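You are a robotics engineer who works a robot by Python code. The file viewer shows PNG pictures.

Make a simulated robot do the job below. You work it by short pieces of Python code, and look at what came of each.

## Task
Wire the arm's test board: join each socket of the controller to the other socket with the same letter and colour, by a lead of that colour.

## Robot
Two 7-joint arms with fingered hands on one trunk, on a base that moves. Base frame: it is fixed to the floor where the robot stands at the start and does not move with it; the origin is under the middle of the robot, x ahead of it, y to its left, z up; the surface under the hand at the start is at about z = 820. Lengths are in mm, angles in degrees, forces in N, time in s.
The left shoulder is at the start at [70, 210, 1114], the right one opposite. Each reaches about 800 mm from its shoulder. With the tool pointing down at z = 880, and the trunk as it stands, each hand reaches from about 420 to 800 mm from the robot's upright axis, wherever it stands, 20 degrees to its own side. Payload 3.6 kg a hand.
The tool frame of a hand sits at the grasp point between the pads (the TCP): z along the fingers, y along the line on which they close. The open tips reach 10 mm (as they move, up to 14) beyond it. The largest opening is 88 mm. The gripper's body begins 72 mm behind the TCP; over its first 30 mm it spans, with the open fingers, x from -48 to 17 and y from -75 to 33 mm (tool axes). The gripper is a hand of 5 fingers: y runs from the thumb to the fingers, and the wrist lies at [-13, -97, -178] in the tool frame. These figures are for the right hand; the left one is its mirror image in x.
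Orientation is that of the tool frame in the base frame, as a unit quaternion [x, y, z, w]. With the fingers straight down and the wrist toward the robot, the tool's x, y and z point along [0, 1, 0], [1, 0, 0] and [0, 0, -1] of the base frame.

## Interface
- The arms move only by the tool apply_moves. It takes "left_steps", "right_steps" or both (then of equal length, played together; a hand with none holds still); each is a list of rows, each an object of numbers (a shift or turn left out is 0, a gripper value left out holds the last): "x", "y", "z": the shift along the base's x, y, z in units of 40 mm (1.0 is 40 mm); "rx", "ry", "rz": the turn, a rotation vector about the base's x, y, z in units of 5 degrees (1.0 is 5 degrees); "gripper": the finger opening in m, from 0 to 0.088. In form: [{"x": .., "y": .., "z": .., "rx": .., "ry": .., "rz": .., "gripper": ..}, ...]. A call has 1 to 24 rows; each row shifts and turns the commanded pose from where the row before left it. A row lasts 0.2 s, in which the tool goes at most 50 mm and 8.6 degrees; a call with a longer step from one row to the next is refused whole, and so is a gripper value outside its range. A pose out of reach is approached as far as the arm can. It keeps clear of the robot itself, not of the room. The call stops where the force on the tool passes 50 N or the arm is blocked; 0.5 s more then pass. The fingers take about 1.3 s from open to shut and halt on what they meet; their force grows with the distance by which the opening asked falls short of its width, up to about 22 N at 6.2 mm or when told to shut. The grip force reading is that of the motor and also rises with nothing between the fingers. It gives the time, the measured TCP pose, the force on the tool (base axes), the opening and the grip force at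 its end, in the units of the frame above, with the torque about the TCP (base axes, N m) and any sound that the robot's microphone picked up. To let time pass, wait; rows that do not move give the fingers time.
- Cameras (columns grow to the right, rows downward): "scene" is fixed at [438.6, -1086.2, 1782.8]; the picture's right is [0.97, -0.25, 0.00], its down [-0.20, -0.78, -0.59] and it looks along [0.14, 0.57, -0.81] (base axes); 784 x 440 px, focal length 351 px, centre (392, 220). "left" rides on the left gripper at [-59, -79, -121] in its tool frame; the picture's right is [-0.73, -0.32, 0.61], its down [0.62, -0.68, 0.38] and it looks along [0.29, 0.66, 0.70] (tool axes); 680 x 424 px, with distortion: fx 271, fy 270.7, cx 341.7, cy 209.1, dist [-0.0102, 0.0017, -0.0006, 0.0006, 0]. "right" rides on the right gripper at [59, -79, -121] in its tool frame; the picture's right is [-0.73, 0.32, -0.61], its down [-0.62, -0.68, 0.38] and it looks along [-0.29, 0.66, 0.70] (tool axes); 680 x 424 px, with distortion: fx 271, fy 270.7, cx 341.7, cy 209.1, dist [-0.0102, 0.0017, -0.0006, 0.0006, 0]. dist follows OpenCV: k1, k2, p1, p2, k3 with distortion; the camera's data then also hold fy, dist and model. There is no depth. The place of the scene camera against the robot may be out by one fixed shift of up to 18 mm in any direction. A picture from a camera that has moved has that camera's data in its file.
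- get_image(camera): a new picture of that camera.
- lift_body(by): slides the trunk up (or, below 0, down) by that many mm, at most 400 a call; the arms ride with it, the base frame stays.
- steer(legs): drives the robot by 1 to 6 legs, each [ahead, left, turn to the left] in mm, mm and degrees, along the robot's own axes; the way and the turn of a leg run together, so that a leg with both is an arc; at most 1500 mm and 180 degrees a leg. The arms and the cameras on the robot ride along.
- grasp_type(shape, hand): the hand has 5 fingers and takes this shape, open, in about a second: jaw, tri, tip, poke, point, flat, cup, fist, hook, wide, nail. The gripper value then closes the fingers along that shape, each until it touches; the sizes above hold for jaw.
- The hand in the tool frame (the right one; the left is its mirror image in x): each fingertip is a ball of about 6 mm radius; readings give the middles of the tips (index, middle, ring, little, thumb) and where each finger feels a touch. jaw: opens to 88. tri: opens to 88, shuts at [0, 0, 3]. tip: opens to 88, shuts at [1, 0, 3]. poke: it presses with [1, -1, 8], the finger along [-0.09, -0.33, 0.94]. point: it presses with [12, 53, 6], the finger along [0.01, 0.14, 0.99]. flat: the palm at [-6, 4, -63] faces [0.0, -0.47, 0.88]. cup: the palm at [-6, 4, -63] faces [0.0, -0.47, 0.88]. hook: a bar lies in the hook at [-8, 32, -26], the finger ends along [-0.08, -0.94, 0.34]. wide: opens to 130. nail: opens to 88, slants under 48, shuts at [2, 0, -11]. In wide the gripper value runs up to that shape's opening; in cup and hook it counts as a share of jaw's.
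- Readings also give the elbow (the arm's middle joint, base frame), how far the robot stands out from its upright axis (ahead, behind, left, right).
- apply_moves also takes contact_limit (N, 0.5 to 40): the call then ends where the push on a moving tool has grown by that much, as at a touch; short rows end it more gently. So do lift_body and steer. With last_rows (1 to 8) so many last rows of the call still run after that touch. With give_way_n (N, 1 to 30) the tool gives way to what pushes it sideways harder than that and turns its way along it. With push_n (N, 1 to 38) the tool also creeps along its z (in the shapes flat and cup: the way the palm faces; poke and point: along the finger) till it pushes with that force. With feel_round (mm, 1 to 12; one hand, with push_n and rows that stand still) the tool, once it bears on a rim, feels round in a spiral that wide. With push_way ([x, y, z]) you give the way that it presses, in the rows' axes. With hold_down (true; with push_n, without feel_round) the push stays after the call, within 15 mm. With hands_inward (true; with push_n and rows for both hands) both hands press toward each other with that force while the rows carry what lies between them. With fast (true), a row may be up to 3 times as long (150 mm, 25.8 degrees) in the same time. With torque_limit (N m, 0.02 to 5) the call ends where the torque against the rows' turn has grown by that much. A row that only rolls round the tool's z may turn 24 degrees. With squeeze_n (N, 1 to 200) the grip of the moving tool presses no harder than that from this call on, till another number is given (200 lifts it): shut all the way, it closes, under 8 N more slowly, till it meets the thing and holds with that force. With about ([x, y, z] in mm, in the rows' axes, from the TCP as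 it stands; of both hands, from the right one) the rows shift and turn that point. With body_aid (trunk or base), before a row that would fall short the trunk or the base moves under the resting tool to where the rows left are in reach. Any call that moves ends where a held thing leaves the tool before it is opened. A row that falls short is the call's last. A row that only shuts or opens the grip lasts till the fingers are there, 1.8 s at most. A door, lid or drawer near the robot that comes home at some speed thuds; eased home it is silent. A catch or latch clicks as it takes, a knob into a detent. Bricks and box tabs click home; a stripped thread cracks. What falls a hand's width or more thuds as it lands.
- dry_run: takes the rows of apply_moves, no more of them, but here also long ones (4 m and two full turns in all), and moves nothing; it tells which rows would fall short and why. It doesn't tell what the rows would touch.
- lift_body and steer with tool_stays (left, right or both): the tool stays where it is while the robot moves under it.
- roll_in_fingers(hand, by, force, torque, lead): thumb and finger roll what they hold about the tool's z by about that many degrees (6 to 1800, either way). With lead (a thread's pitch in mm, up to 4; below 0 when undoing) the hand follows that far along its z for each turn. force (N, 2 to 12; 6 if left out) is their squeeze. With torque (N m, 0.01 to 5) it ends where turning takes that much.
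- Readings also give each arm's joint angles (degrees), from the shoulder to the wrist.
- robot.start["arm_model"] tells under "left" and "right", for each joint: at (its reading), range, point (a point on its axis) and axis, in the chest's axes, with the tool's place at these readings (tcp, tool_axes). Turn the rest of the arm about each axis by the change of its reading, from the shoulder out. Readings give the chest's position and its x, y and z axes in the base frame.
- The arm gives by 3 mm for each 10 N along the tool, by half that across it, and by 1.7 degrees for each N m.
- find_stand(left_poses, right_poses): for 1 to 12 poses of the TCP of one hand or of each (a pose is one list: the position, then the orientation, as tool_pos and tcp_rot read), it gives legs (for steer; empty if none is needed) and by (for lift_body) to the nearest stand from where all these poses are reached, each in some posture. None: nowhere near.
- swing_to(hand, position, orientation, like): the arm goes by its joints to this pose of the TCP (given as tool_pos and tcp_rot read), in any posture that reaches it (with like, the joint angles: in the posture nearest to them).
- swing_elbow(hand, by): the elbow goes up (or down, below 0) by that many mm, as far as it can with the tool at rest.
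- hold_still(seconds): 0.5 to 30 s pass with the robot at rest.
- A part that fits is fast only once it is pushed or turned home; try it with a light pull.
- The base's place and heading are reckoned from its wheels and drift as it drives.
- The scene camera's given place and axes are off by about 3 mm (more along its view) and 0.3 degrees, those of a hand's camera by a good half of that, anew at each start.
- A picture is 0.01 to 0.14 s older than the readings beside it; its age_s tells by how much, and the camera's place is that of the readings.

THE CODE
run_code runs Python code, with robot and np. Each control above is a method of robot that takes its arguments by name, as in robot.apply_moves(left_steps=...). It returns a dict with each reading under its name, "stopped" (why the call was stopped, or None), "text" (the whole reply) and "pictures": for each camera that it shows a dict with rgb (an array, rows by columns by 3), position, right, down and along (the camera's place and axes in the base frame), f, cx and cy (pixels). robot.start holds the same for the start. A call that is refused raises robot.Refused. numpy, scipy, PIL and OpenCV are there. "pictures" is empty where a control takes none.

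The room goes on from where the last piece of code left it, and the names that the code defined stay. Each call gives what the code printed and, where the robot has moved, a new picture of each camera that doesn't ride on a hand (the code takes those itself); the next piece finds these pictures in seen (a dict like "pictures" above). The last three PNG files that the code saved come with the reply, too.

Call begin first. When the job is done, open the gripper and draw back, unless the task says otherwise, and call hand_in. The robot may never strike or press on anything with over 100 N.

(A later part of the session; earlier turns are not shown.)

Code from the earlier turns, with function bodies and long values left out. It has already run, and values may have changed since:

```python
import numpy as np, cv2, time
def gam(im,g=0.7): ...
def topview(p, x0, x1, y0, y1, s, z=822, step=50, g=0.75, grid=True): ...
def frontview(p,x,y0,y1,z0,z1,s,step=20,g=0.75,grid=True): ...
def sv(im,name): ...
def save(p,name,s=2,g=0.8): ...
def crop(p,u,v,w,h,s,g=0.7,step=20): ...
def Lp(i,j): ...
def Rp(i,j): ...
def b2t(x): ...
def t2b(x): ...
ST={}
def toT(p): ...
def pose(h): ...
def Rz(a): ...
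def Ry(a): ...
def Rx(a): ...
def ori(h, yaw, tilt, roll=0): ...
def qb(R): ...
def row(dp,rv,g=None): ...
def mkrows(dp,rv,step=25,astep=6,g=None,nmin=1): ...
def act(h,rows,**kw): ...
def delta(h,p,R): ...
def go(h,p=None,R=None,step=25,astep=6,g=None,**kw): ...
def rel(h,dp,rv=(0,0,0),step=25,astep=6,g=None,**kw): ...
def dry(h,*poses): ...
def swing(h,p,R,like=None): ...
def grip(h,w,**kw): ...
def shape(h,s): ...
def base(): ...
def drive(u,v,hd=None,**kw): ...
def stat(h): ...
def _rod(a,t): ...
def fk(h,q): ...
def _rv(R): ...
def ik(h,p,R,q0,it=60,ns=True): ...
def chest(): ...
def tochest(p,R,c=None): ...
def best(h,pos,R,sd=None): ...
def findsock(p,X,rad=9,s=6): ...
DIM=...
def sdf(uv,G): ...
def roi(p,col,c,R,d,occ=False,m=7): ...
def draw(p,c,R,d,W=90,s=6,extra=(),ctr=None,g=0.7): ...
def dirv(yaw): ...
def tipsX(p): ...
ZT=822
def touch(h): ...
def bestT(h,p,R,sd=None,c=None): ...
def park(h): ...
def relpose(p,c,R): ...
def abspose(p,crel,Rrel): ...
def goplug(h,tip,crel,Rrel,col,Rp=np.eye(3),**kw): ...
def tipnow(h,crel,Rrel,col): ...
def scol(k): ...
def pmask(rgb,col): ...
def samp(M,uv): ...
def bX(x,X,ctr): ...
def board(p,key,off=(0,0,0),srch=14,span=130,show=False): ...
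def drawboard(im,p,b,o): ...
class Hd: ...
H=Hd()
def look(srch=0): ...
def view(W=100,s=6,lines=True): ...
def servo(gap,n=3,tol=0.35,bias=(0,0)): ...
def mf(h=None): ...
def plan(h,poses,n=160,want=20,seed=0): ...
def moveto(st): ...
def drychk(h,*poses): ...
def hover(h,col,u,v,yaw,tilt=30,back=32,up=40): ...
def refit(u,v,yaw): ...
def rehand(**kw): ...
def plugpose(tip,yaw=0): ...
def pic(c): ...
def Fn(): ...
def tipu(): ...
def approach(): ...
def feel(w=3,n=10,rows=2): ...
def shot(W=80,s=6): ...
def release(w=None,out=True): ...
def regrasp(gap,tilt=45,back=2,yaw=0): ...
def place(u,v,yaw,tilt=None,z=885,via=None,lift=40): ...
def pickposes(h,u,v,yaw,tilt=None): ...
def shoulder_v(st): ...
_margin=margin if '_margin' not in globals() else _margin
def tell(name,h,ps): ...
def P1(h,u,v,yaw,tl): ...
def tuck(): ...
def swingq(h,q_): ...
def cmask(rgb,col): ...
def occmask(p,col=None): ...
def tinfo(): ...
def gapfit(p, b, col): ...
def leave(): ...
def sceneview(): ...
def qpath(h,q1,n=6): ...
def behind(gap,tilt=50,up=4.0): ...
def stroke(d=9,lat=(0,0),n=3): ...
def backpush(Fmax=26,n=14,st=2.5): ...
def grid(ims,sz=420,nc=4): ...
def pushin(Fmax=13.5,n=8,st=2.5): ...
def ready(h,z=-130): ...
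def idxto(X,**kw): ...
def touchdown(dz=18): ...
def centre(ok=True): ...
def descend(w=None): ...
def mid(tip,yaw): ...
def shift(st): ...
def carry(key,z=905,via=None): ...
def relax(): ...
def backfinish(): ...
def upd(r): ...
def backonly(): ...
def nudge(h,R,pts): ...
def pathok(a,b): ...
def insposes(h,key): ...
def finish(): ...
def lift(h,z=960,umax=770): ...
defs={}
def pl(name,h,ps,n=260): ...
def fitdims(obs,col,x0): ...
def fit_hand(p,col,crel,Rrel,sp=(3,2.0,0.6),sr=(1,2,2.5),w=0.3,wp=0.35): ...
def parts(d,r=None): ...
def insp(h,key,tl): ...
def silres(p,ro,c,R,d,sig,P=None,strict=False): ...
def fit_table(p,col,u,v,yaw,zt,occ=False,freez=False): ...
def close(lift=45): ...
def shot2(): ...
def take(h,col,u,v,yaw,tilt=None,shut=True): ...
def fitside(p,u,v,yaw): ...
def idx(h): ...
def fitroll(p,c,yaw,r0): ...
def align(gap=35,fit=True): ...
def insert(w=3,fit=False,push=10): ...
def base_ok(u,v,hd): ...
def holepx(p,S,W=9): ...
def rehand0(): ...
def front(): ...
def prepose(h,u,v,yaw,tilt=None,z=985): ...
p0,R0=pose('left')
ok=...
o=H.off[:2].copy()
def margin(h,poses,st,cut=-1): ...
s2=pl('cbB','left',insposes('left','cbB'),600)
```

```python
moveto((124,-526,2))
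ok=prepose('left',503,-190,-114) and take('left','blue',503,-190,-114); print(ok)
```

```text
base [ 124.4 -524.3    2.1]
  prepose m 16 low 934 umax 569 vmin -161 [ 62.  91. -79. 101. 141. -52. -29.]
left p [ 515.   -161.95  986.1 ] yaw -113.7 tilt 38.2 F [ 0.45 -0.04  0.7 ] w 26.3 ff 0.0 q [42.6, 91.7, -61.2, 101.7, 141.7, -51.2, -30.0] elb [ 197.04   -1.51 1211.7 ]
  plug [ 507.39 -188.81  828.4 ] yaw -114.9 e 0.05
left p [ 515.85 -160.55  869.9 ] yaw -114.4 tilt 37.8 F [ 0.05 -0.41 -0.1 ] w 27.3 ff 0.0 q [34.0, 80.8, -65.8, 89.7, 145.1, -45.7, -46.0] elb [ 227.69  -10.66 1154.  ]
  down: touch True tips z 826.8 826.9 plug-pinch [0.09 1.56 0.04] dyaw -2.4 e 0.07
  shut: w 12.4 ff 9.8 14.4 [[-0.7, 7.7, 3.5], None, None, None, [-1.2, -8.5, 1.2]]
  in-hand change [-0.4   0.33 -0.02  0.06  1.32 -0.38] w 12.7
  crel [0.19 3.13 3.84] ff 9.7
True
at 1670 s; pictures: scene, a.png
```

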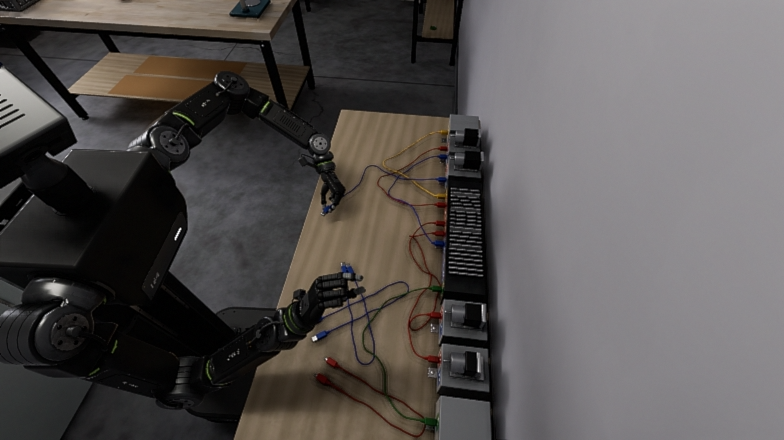

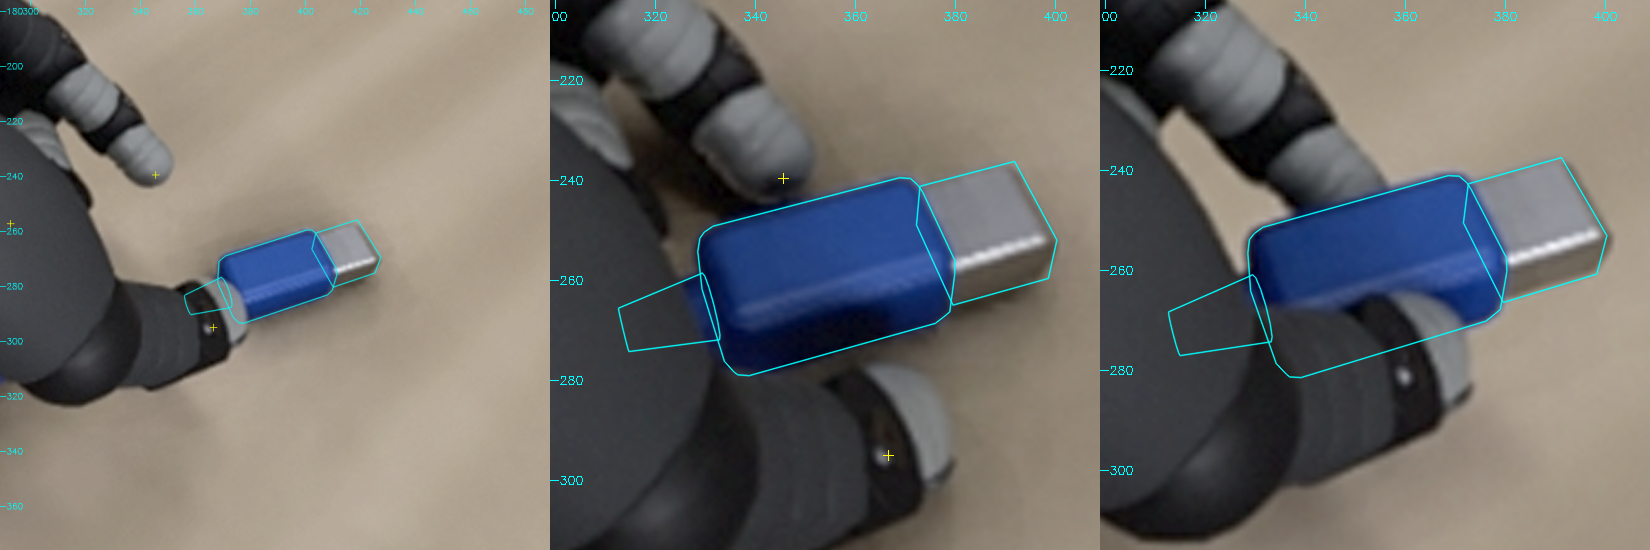

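```python
p0,R0=pose('left'); go('left',[p0[0],p0[1],895],R0,step=10)
ok=mid((590,-230,895),-90) and mid((720,-245,900),-50); stat('left')
if ok:
    for i in range(2):
        u0,v0,h0=base()
        if np.hypot(u0-128,v0+702)>8 or abs(h0+13)>1.5: ok=shift((128,-702,-13))
print(ST['stands out'],margin('left',insposes('left','cbB'),np.array(base()))[0])
if ok: ok=carry('cbB',z=895,via=[((790,-290,898),-20)])
if ok: front()
sv(sceneview(),'c.png')
```

```text
off left [-2.81 -0.64 -1.92] [ 0.34 -0.09  0.18]
left p [ 702.19 -224.68  905.  ] yaw -49.6 tilt 39.8 F [ 0.13 -0.06 -0.1 ] w 11.2 ff 10.0 q [40.4, 61.0, -59.6, 102.8, 23.1, -42.9, 111.3] elb [ 296.66  -49.36 1090.2 ]
  base [ 127.3 -697.5  -13.9]
left p [ 710.09 -232.22  903.6 ] yaw -50.4 tilt 39.6 F [-0.17 -0.39 -0.1 ] w 12.8 ff 10.0 q [57.5, 94.7, -95.3, 87.5, 18.2, -3.0, 133.3] elb [ 319.9  -209.52 1211.7 ]
[574.0, 267.0, 657.0, 277.0] 7.517542954752301
left p [ 816.84 -325.39  874.3 ] yaw 0.5 tilt 39.7 F [-0.02  0.32 -0.5 ] w 14.3 ff 9.4 q [67.2, 60.3, -95.9, 78.5, 26.3, -69.3, 163.6] elb [ 462.46 -302.51 1144.5 ]
  look: tip-socket [-38.    -3.89   9.51] ang [-0.23 -0.7   2.19] S [ 881.85 -320.4   862.6 ] n 167 rms 0.21
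  in-hand change [ 1.01  0.77  0.07  0.07 -2.38  0.01] w 14.3
  look: tip-socket [-37.03  -2.93  11.23] ang [-0.34 -4.36  2.54] S [ 881.82 -320.39  862.65] n 163 rms 0.22
at 1696 s; pictures: scene, b.png, c.png
```

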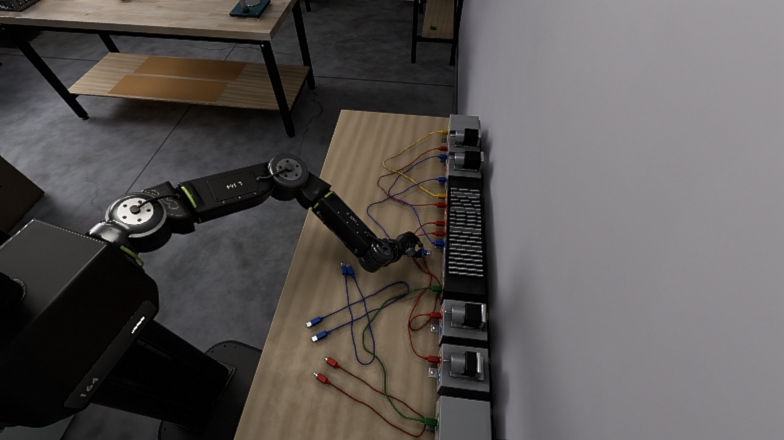

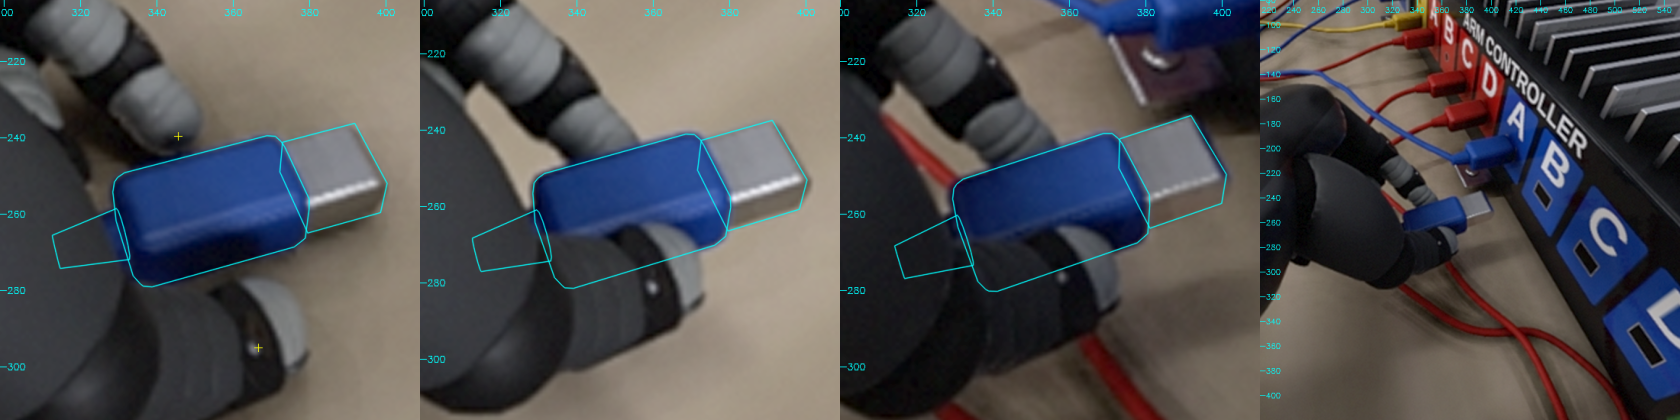

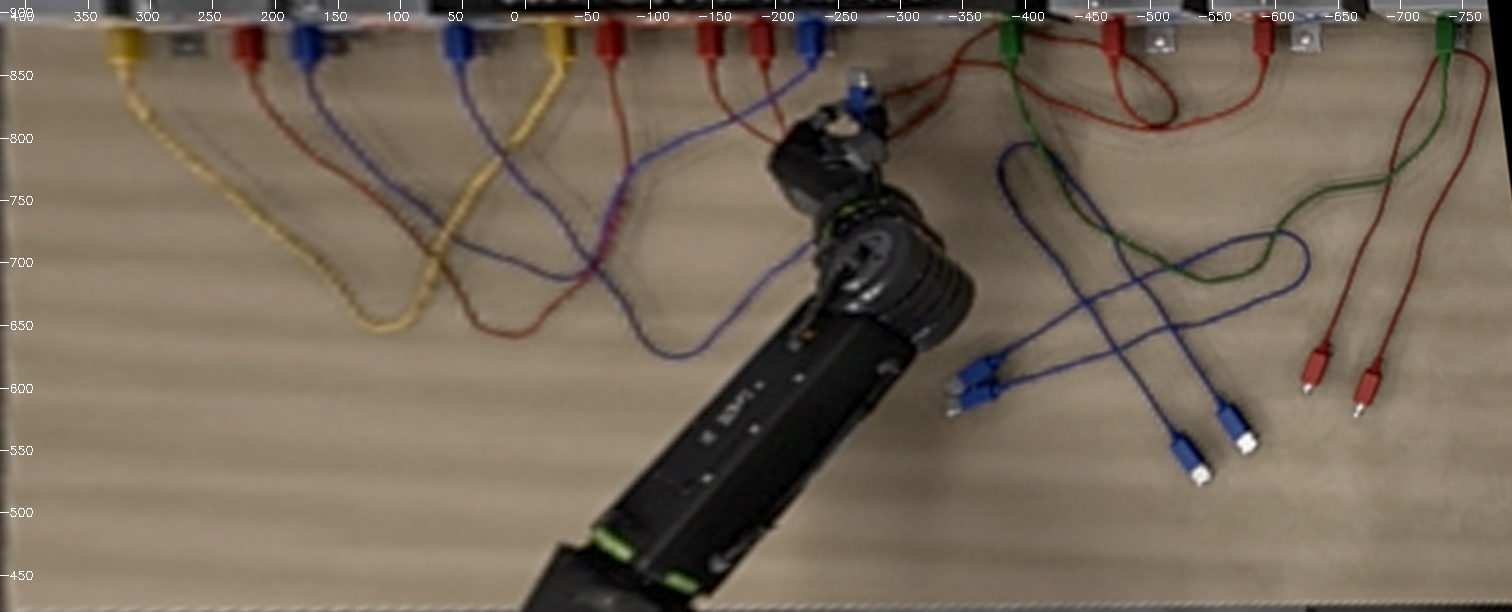

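```python
code='''
def plugpose(tip,yaw=None):
    if yaw is None: yaw=H.b['x'][5]
    d=DIM[H.col]; Rp=Rz(yaw); R=Rp@H.Rrel.T; c=np.asarray(tip,float)-Rp[:,0]*(d['L']/2+d['pl']); return c-R@H.crel,R
'''
exec(code); open('lib34.py','w').write(code); print(H.b['x'])
insert(w=3,push=9); stat('left')
```

```text
[-16.18 -23.97   0.65   0.01   0.28  -2.01  -0.05]
  look: tip-socket [-32.1   -1.75   1.42] ang [-0.1  -0.62 -0.  ] S [ 881.77 -321.13  863.08] n 162 rms 0.23
  approach: S [array([ 881.77, -321.13,  863.08]), array([ 883.19, -320.04,  861.73])] to go [14.75 -1.04 -0.84]
  touch True tip-S [ 0.58 -2.73 -1.46] F [-1.6   0.9  -0.03] ff 13.8 None
  feel: 17.3s None went [array([ 0.31,  2.49, -1.  ])] tip-S [ 1.87  0.99 -2.28] F [-4.    0.17 -0.83] ff 21.8 None
left p [ 855.05 -322.01  863.5 ] yaw -3.0 tilt 35.5 F [-3.75  0.25 -0.9 ] w 10.2 ff 21.8 q [65.5, 53.1, -90.9, 62.5, 30.3, -62.1, 150.1] elb [ 482.2  -335.06 1128.3 ]
at 1719 s; pictures: scene, a.png
```

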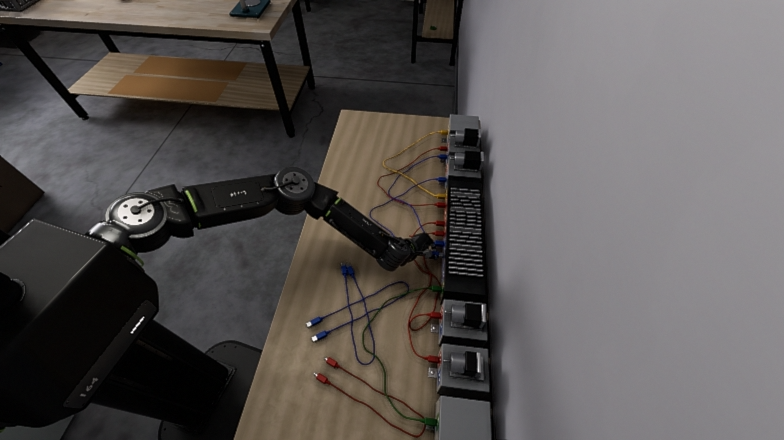

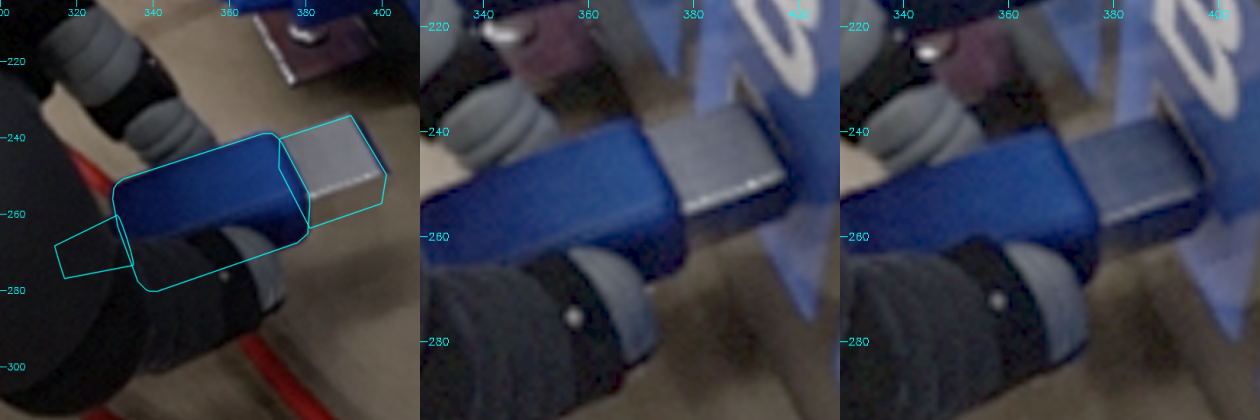

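```python
def retry(dv=0,dz=0,w=2.5,push=9):
    h=H.h; H.ims=[]
    rel(h,(-5,0,0),step=3); e=H.S+[-3,dv,dz]-tipu(); rel(h,[0,e[1],e[2]],step=2)
    e=H.S+[-3,dv,dz]-tipu(); print('  before',tipu()-H.S); H.F0=mf(); H.ims.append(shot())
    r=upd(robot.apply_moves(**{h+'_steps':mkrows([9,e[1]*0.7,e[2]*0.7],(0,0,0),1)},contact_limit=3))
    print('  touch',bool(r['stopped']),'tip-S',tipu()-H.S,'F',Fn()-H.F0); H.ims.append(shot())
    r=feel(w,push); H.ims.append(shot())
    if H.snap or((tipu()-H.S)[0]>4.3 and 'sank' in(r['stopped'] or '')) or(tipu()-H.S)[0]>7: finish()
    sv(grid(H.ims),'a.png')
retry(0.3,0.3)
```

```text
before [-2.6   1.01 -1.09]
  touch True tip-S [ 4.43 -0.58  0.77] F [-1.74 -0.14 -0.57]
  feel: 7.9s stopped in row 2 (left hand): it sank and bears again, or is held from two sides; the commanded pose is now the measured one went [array([6.85, 2.25, 0.  ])] tip-S [10.78  2.15  0.84] F [-5.21 -0.32 -0.57] ff 22.1 None
    [11.1  2.5  0.7] F [-8.9 -0.3 -0.3] skew 2.0  
    [13.1  3.5  0.4] F [-12.4  -1.2  -0.4] skew 2.4  
    [14.4  2.5  0.2] F [-13.4   0.5  -2.6] skew 2.4  
    [14.8  4.3  1. ] F [-18.   -2.   -1.7] skew 3.9  
  eased F [-2.24 -0.23 -1.47] tip-S [11.84  2.67 -1.86]
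  released: gap 5.5
  tips [-1.4  7.9  2.1] [ 0.  -9.8  2.4] 0.2 tilt 50
  behind: off by [ 0.32  0.1  -0.21] n 139
    [ 5.6  2.4 -0.6] F [-0.7  0.5 -0.6] skew 1.2  
    [ 7.2  1.5 -0.8] F [-0.   1.2 -0.1] skew 1.2  
    [ 9.2  2.7 -0.1] F [-2.2  1.  -0.8] skew 0.9  
    [11.8  2.2 -0.2] F [-0.5  2.2 -0.1] skew 2.2  
    [14.2  2.4 -1.3] F [-0.9 -0.2 -0.8] skew 0.8  
    [16.1  3.  -0.7] F [-5.5  1.5 -0.8] skew 2.4  
    [20.9  2.  -1.3] F [-1.   1.  -0.8] skew 0.0  
  gap 5.0
  RESULT cbB snap None gap 5.0
at 1762 s; pictures: scene, a.png
```

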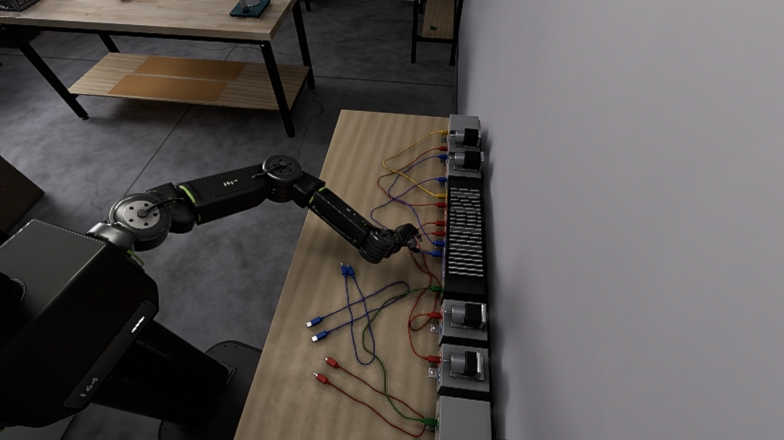

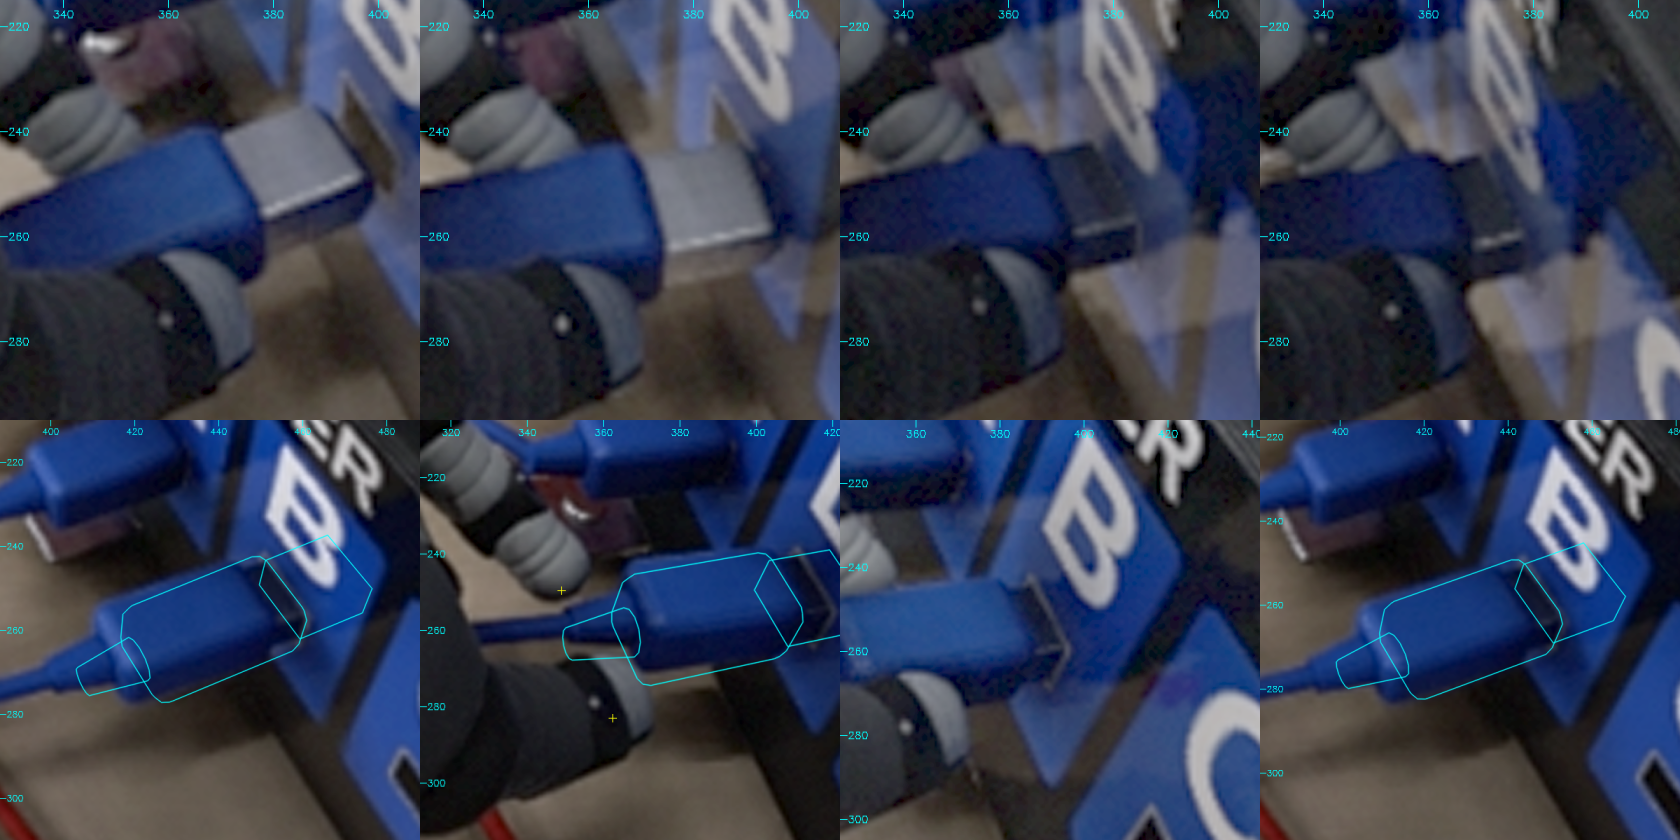

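```python
_b=defs['behind'][1].replace('13<sep<18','12<sep<16.6').replace('sep-16.3','sep-14.8').replace('w=9.0','w=8.0').replace("T=np.array(ST[h+'_fingertips']); sep=T[0,1]-T[4,1]","T=tipsmean(h); sep=T[0,1]-T[4,1]")
code='''
def tipsmean(h,n=4):
    return np.mean([pic(h)['tips'] for i in range(n)],0)
'''+_b
exec(code); open('lib35.py','w').write(code)
H.ims=[]; backonly(); sv(grid(H.ims),'a.png')
```

```text
off left [ 3.42  0.53 -1.07] [ 0.02 -0.05 -0.16]
  tips [-0.4  5.2  3.5] [-0.2 -7.   1.8] 0.1 tilt 50
  behind: off by [-0.1   0.14 -0.02] n 139
    [ 5.   3.  -0.6] F [ 1.1 -0.5  0.7] skew 1.2  
    [ 6.6  1.7 -1. ] F [-0.9  1.5  0.2] skew 0.5  
    [9.1 2.1 0.7] F [-4.2  0.8  0.3] skew 0.8  
    [9.9 2.1 0.3] F [-8.6  1.   1.4] skew 0.3  
    [12.8  1.3  0. ] F [-8.4  0.8  1. ] skew 2.2  snap
    [13.8  3.   0.2] F [-10.8   1.8   1. ] skew 1.0  
    [13.6  2.6 -0.3] F [-15.3   0.7  -0.2] skew 0.4  
  gap 0.0
  RESULT cbB snap snap gap 0.0
at 1784 s; pictures: scene, a.png
```

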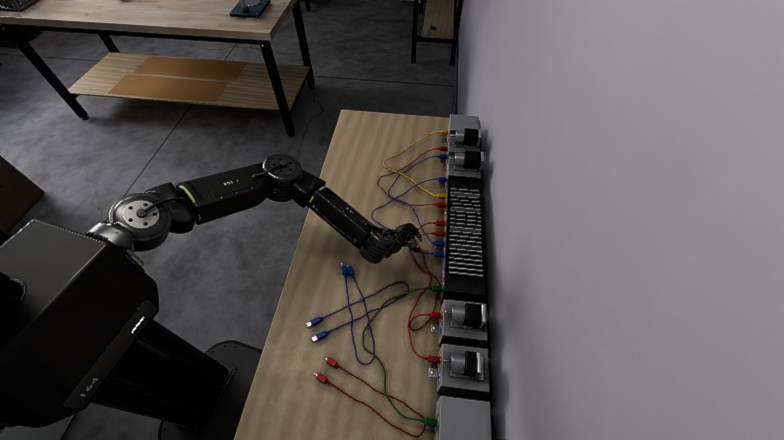

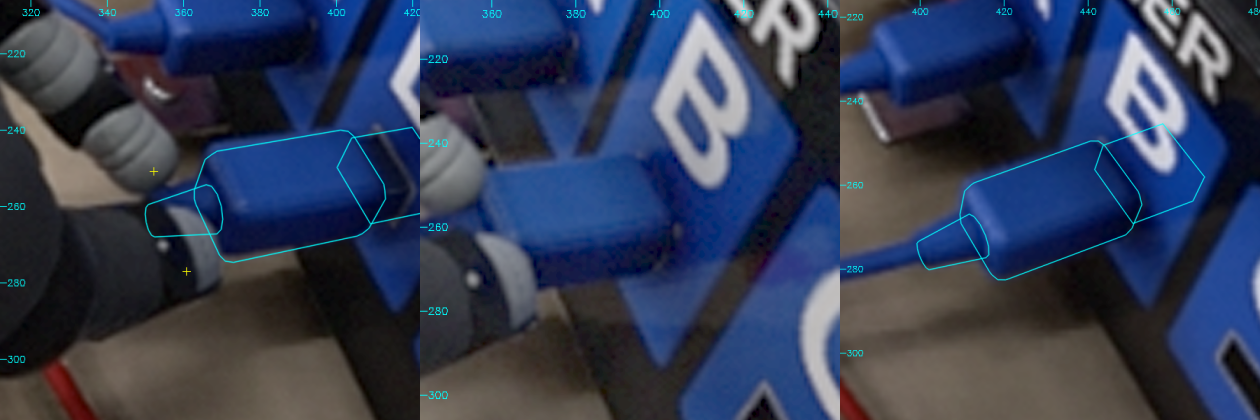

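```python
lift('left',1000,740); moveto((120,-480,-5)); stat('left')
PS=[]
for ps in[(np.array([620,-280,990.]),ori('left',-75,8)),(np.array([640,-420,990.]),ori('left',-85,10))]:
    if drychk('left',ps): go('left',*ps); stat('left'); PS.append(pic('left'))
sv(np.vstack([gam(q['rgb'],0.8) for q in PS]),'a.png'); sv(topview(PS[0],480,900,-640,-260,3,z=826),'b.png'); sv(topview(PS[-1],480,900,-800,-380,3,z=826),'c.png')
```

```text
base [ 119.2 -477.5   -5.1]
left p [667.72 -18.33 998.1 ] yaw 8.7 tilt 34.8 F [0.39 0.37 0.1 ] w 21.9 ff 0.1 q [118.7, 74.1, -138.0, 108.2, 41.7, -81.4, 160.2] elb [ 331.66    1.95 1242.9 ]
left p [ 621.54 -277.87  991.1 ] yaw -75.0 tilt 8.1 F [ 0.46 -0.36 -0.2 ] w 21.9 ff 0.1 q [113.0, 64.2, -126.4, 128.6, 48.3, -64.1, 99.8] elb [ 380.03  -24.2  1256.8 ]
  off left [ 3.68  1.91 -0.1 ] [-0.25 -0.02 -0.16]
left p [ 636.32 -421.91  990.1 ] yaw -84.8 tilt 9.8 F [-0.33  0.3   0.6 ] w 21.9 ff 0.0 q [106.5, 39.3, -119.1, 120.2, 50.2, -63.4, 108.7] elb [ 468.48 -124.66 1273.6 ]
at 1794 s; pictures: scene, a.png, b.png, c.png
```

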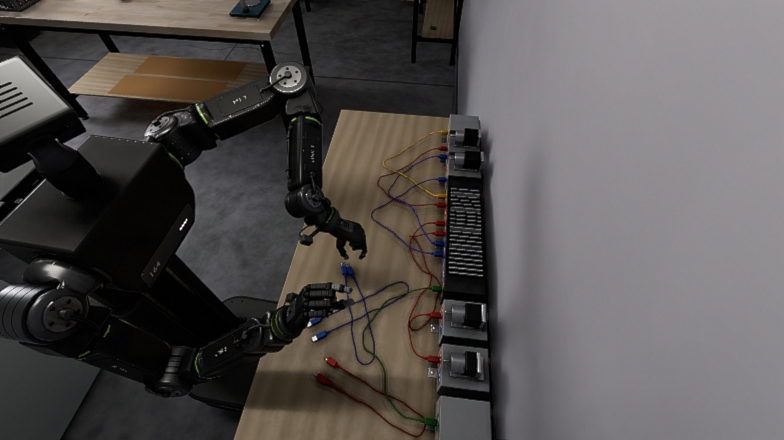

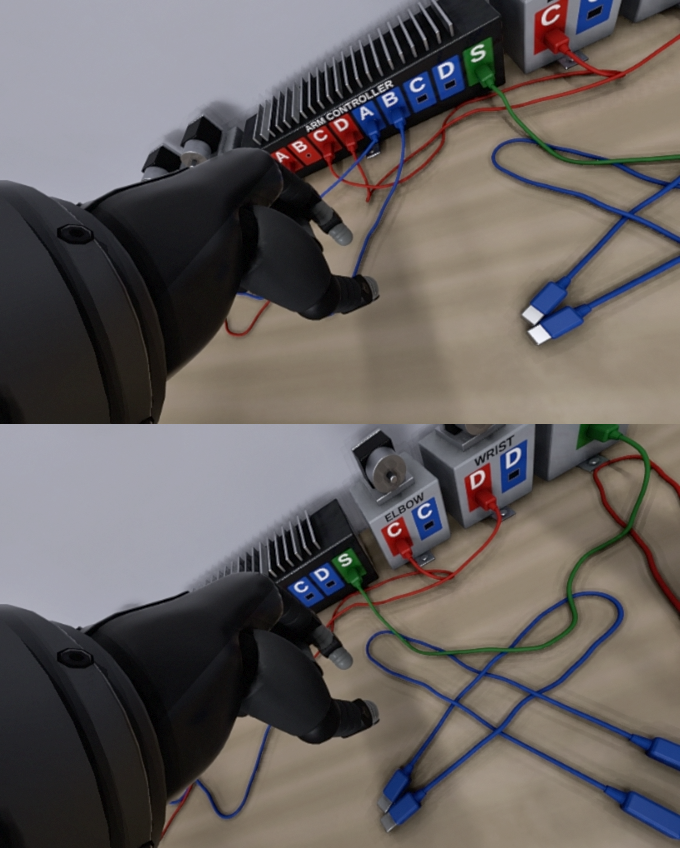

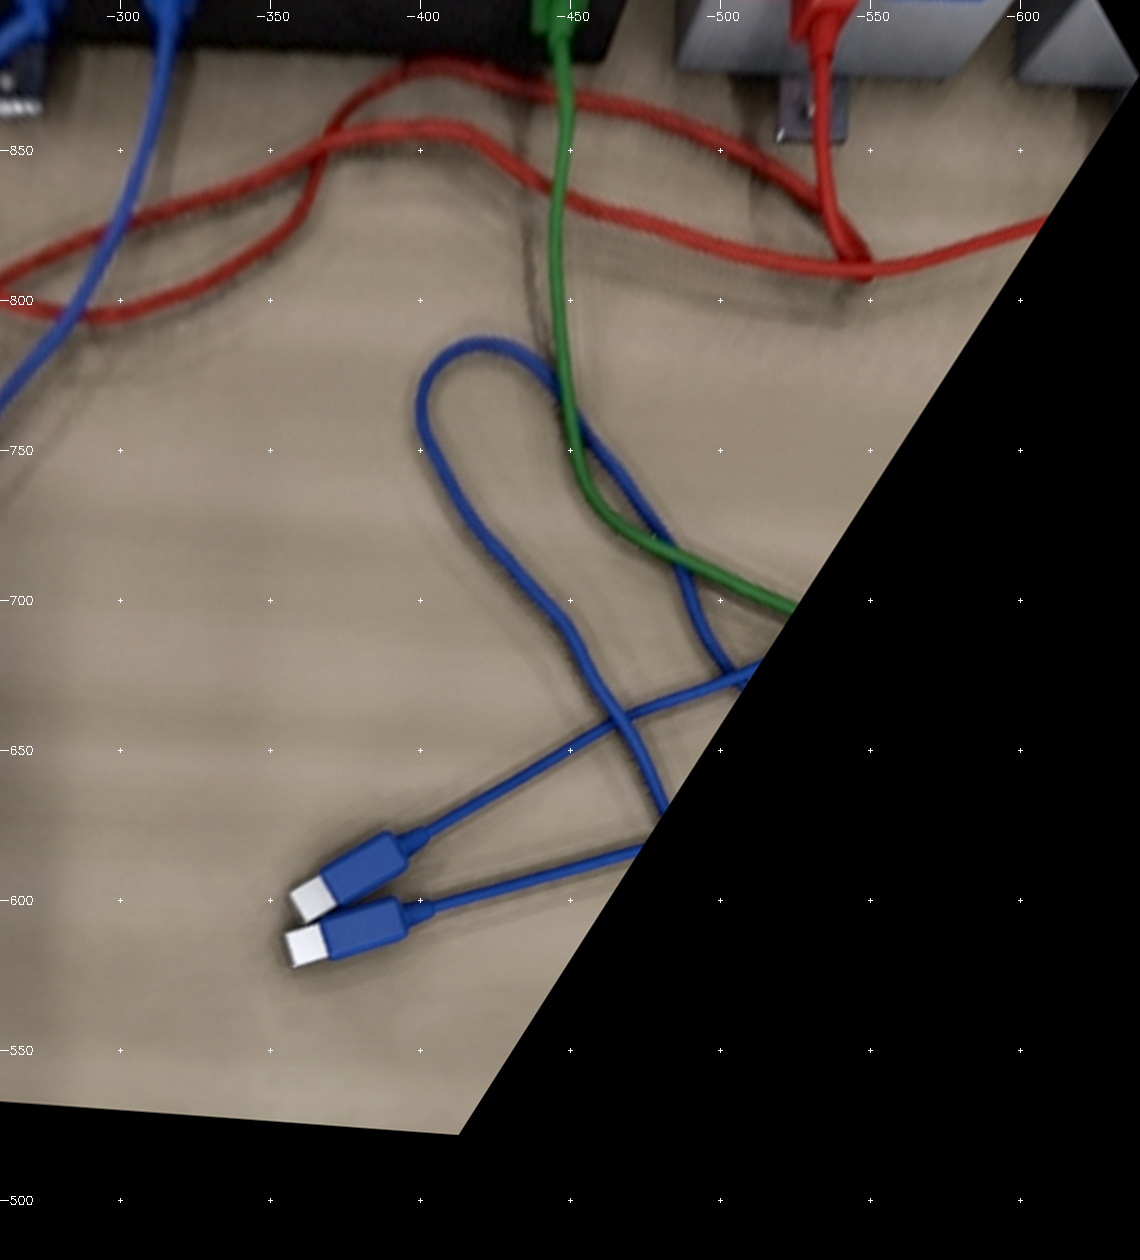

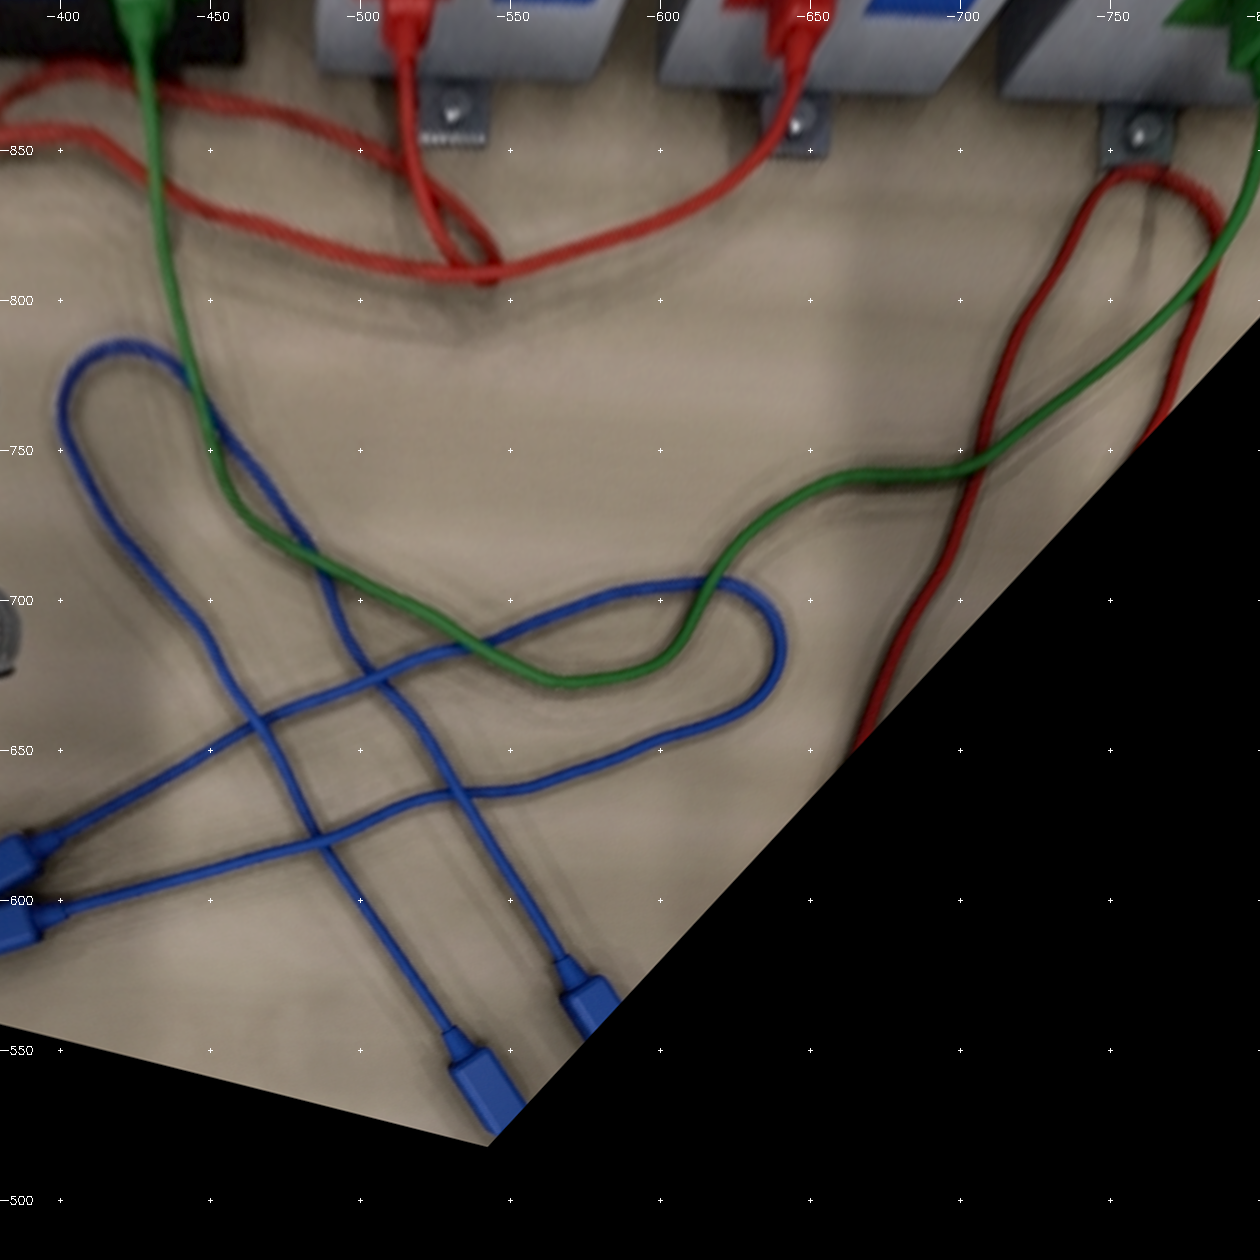

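```python
sv(np.hstack([topview(q,600,700,-560,-440,7,z=826,grid=False) for q in PS]),'a.png')
import time; t0=time.time()
def P2(h,u,v,yaw,tl): 
    R=ori(h,yaw,tl); return [(np.array([u,v,885.]),R),(np.array([u,v,830.]),R)]
for h_,ys in(('left',(-210,-190,-148,-77,-40)),('right',(-40,-20,0,32,103,160,185))):
    for y_ in ys: pl('%d'%y_,h_,P2(h_,560,-580,y_,6),160)
print(time.time()-t0)
```

```text
-210 left [ 119. -477.   -5.] m 20 True
-190 left [ 119. -477.   -5.] m 31 True
-148 left [ 119. -477.   -5.] m 36 True
-77 left [ 120. -730.   36.] m 17 True
-40 left [ 119. -477.   -5.] m 2 True
-40 right [128. -38.  37.] m 15 True
-20 right [229.  40.  12.] m 18 True
0 right [135.  67.  -0.] m 17 True
32 right [ 125. -100.   -4.] m 15 True
103 right [  98. -442.    2.] m 21 True
160 right [ 126. -425.   -5.] m 37 True
185 right [ 126. -425.   -5.] m 23 True
24.270662546157837
at 1794 s; pictures: a.png
```

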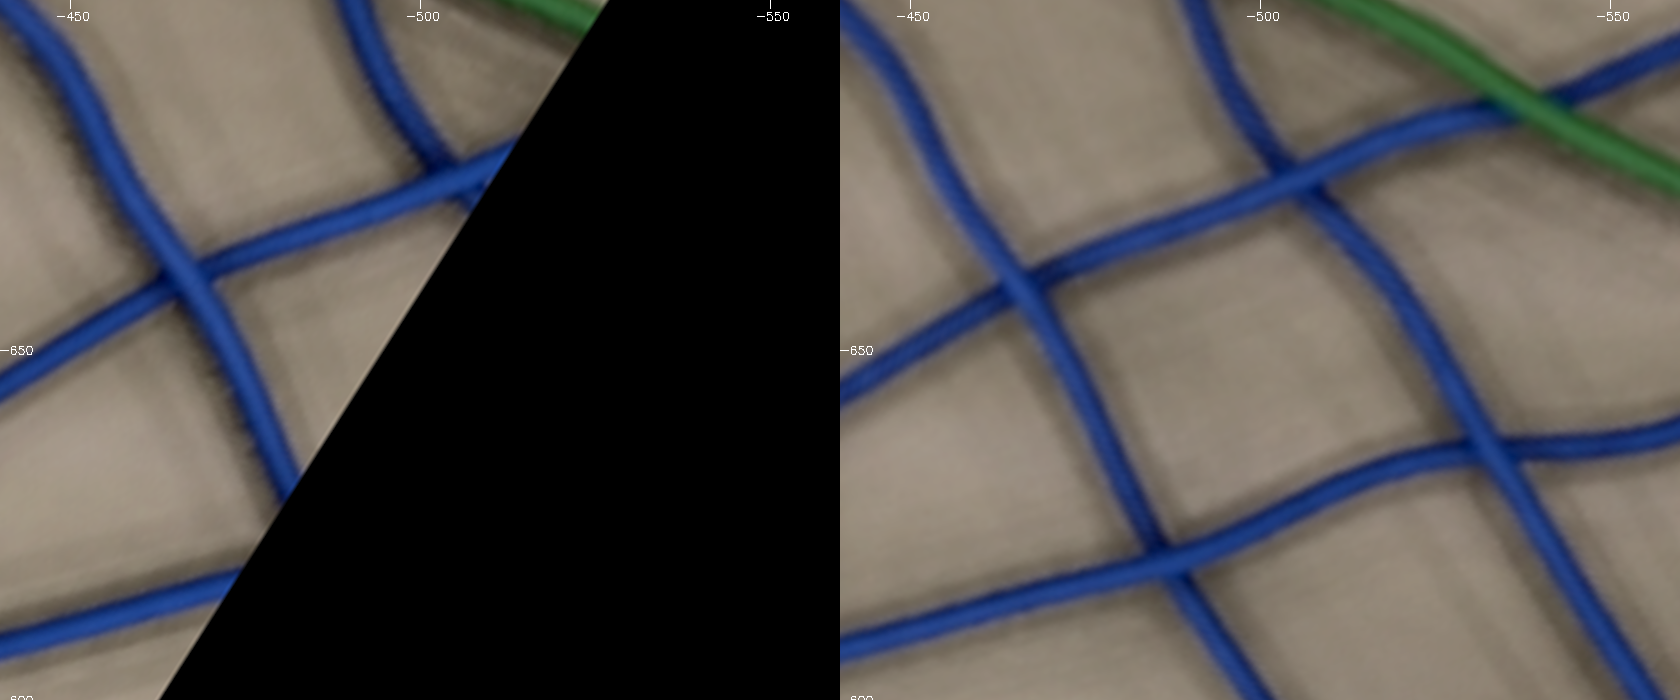

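```python
c,y,e=fit_table(PS[-1],'blue',535,-545,-148,ZT,occmask(PS[-1])); print(c,y,e)
ps=pickposes('left',c[0],c[1],y,6)+P2('left',512,-462,-205,6)
st=pl('L','left',ps,300); print(np.round(margin('left',ps,st)[1]))
if np.abs(np.array(base())-st).max()>2: moveto(st)
ok=prepose('left',c[0],c[1],y,6)
if ok: print(take('left','blue',c[0],c[1],y,tilt=6,shut=False))
```

```text
[ 536.4  -542.54  828.4 ] -145.95956801880104 0.09448022020320528
L left [ 119. -477.   -5.] m 31 True
[[  70.   33.  -98.  108.   51.  -43.   38.]
 [  65.   30.  -99.  107.   42.  -43.   44.]
 [  82.   37. -107.  102.  115.  -50.  -59.]
 [  74.   34. -107.   96.  112.  -48.  -63.]]
  prepose m 28 low 979 umax 636 vmin -526 [ 87.  36. -96. 116.  67. -50.  39.]
left p [ 560.75 -526.17  985.  ] yaw -146.0 tilt 5.8 F [ 0.57 -0.64 -1.  ] w 21.9 ff 0.1 q [84.9, 36.5, -94.2, 117.5, 65.4, -51.7, 39.2] elb [ 483.68 -139.86 1189.8 ]
  off left [-1.43 -2.98  0.6 ] [ 0.23 -0.14 -0.02]
  plug [ 535.29 -542.64  828.4 ] yaw -146.7 e 0.07
left p [ 564.35 -521.65  869.4 ] yaw -146.0 tilt 6.2 F [-0.74 -0.29  0.4 ] w 24.0 ff 0.1 q [70.8, 34.8, -98.8, 108.9, 51.2, -42.4, 37.9] elb [ 472.84 -146.47 1119.  ]
  down: touch True tips z 827.6 829.6 plug-pinch [-1.5   3.62 -0.22] dyaw -1.2 e 0.05
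  down: touch True tips z 826.6 828.7 plug-pinch [ 0.45  0.88 -0.51] dyaw -0.8 e 0.07
True
at 1806 s; pictures: scene, a.png
```

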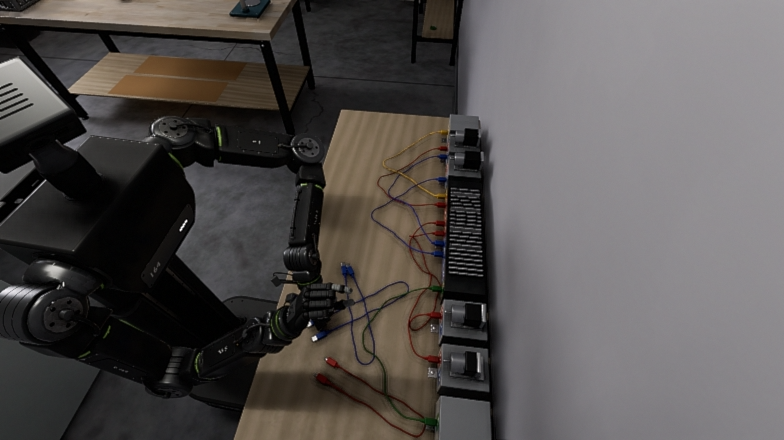

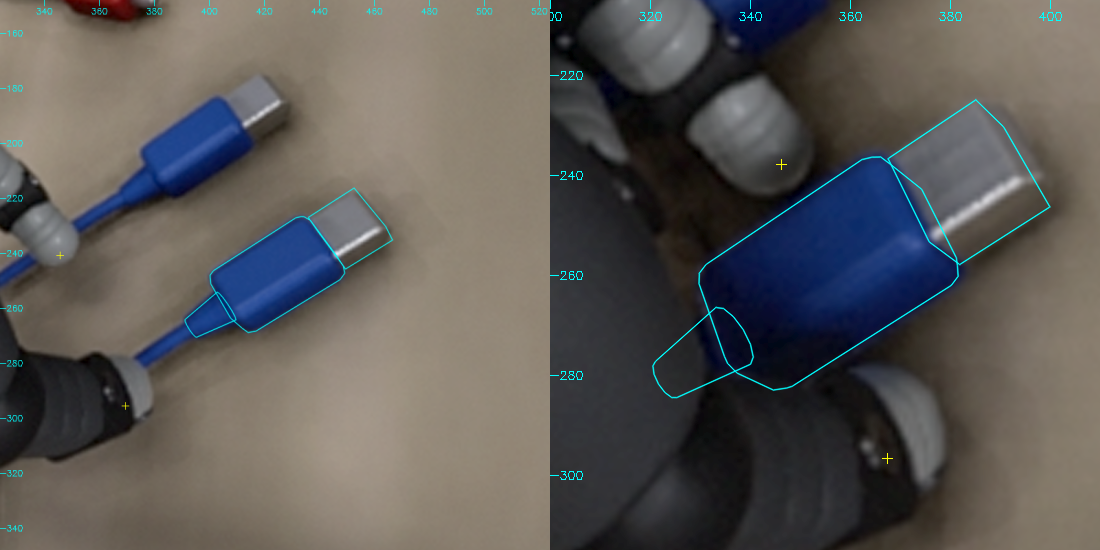

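```python
ok=close(lift=12)
if ok:
    ok=place(522,-455,-218,z=842,via=[((500,-510,842),-180)],lift=45); print(ok); stat('left')
    p=pic('left'); print(fit_table(p,'blue',522,-455,-218,ZT,occmask(p))); sv(gam(p['rgb'],0.8),'a.png')
```

```text
shut: w 9.4 ff 22.3 22.3 [[-1.6, 7.2, 2.3], None, None, None, [0.2, -8.1, 2.4]]
  in-hand change [-0.45  1.33  0.15  0.    1.22 -1.12] w 7.6
  crel [0.02 4.13 4.34] ff 21.7
  set down True [ 524.21 -451.56  830.1 ]
True
left p [ 524.96 -450.19  873.9 ] yaw 143.0 tilt 7.1 F [ 0.96 -0.27  0.9 ] w 25.0 ff 0.0 q [75.5, 34.8, -99.7, 95.0, 114.5, -63.7, -71.0] elb [ 477.83 -147.41 1140.6 ]
(array([ 520.03, -451.96,  828.4 ]), np.float64(-205.12295176376347), np.float64(0.09478312168286322))
at 1821 s; pictures: scene, a.png
```

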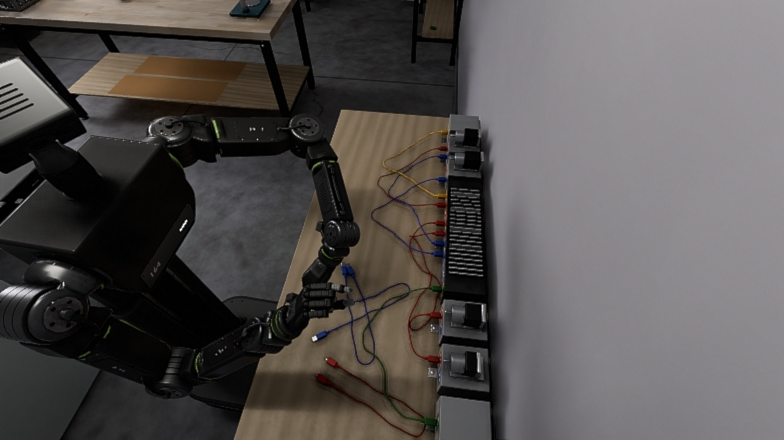

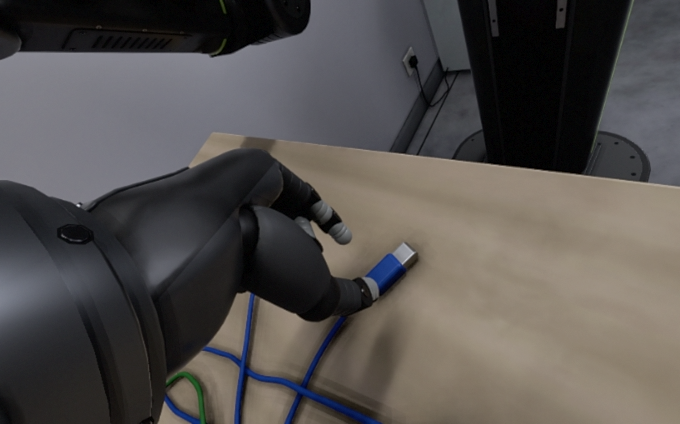

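```python
lift('left',930)
Rn=ori('left',-77,6); way=[(np.array([570,-400,930.]),ori('left',-150,6)),(np.array([600,-330,905.]),Rn)]
if drychk('left',*way):
    for w in way: go('left',*w,g=27)
stat('left'); p=pic('left')
cf,yf,e=fit_table(p,'blue',591,-382,103,ZT,occmask(p)); print(cf,yf,e)
cw,yw,e=fit_table(p,'blue',610,-382,120,ZT,occmask(p)); print(cw,yw,e)
sv(gam(p['rgb'],0.8),'a.png'); sv(topview(p,540,660,-480,-330,7,z=828,step=20),'b.png')
```

```text
left p [ 600.44 -330.93  906.2 ] yaw -77.0 tilt 5.9 F [-0.36  0.93  0.1 ] w 26.4 ff 0.0 q [70.9, 57.0, -95.9, 126.7, 29.8, -76.9, 100.7] elb [ 407.17  -51.8  1150.3 ]
[ 590.35 -378.72  828.4 ] 104.62169435693627 0.23016647052440592
[ 608.47 -378.98  828.4 ] 123.09128154031211 0.3390731322526896
at 1829 s; pictures: scene, a.png, b.png
```

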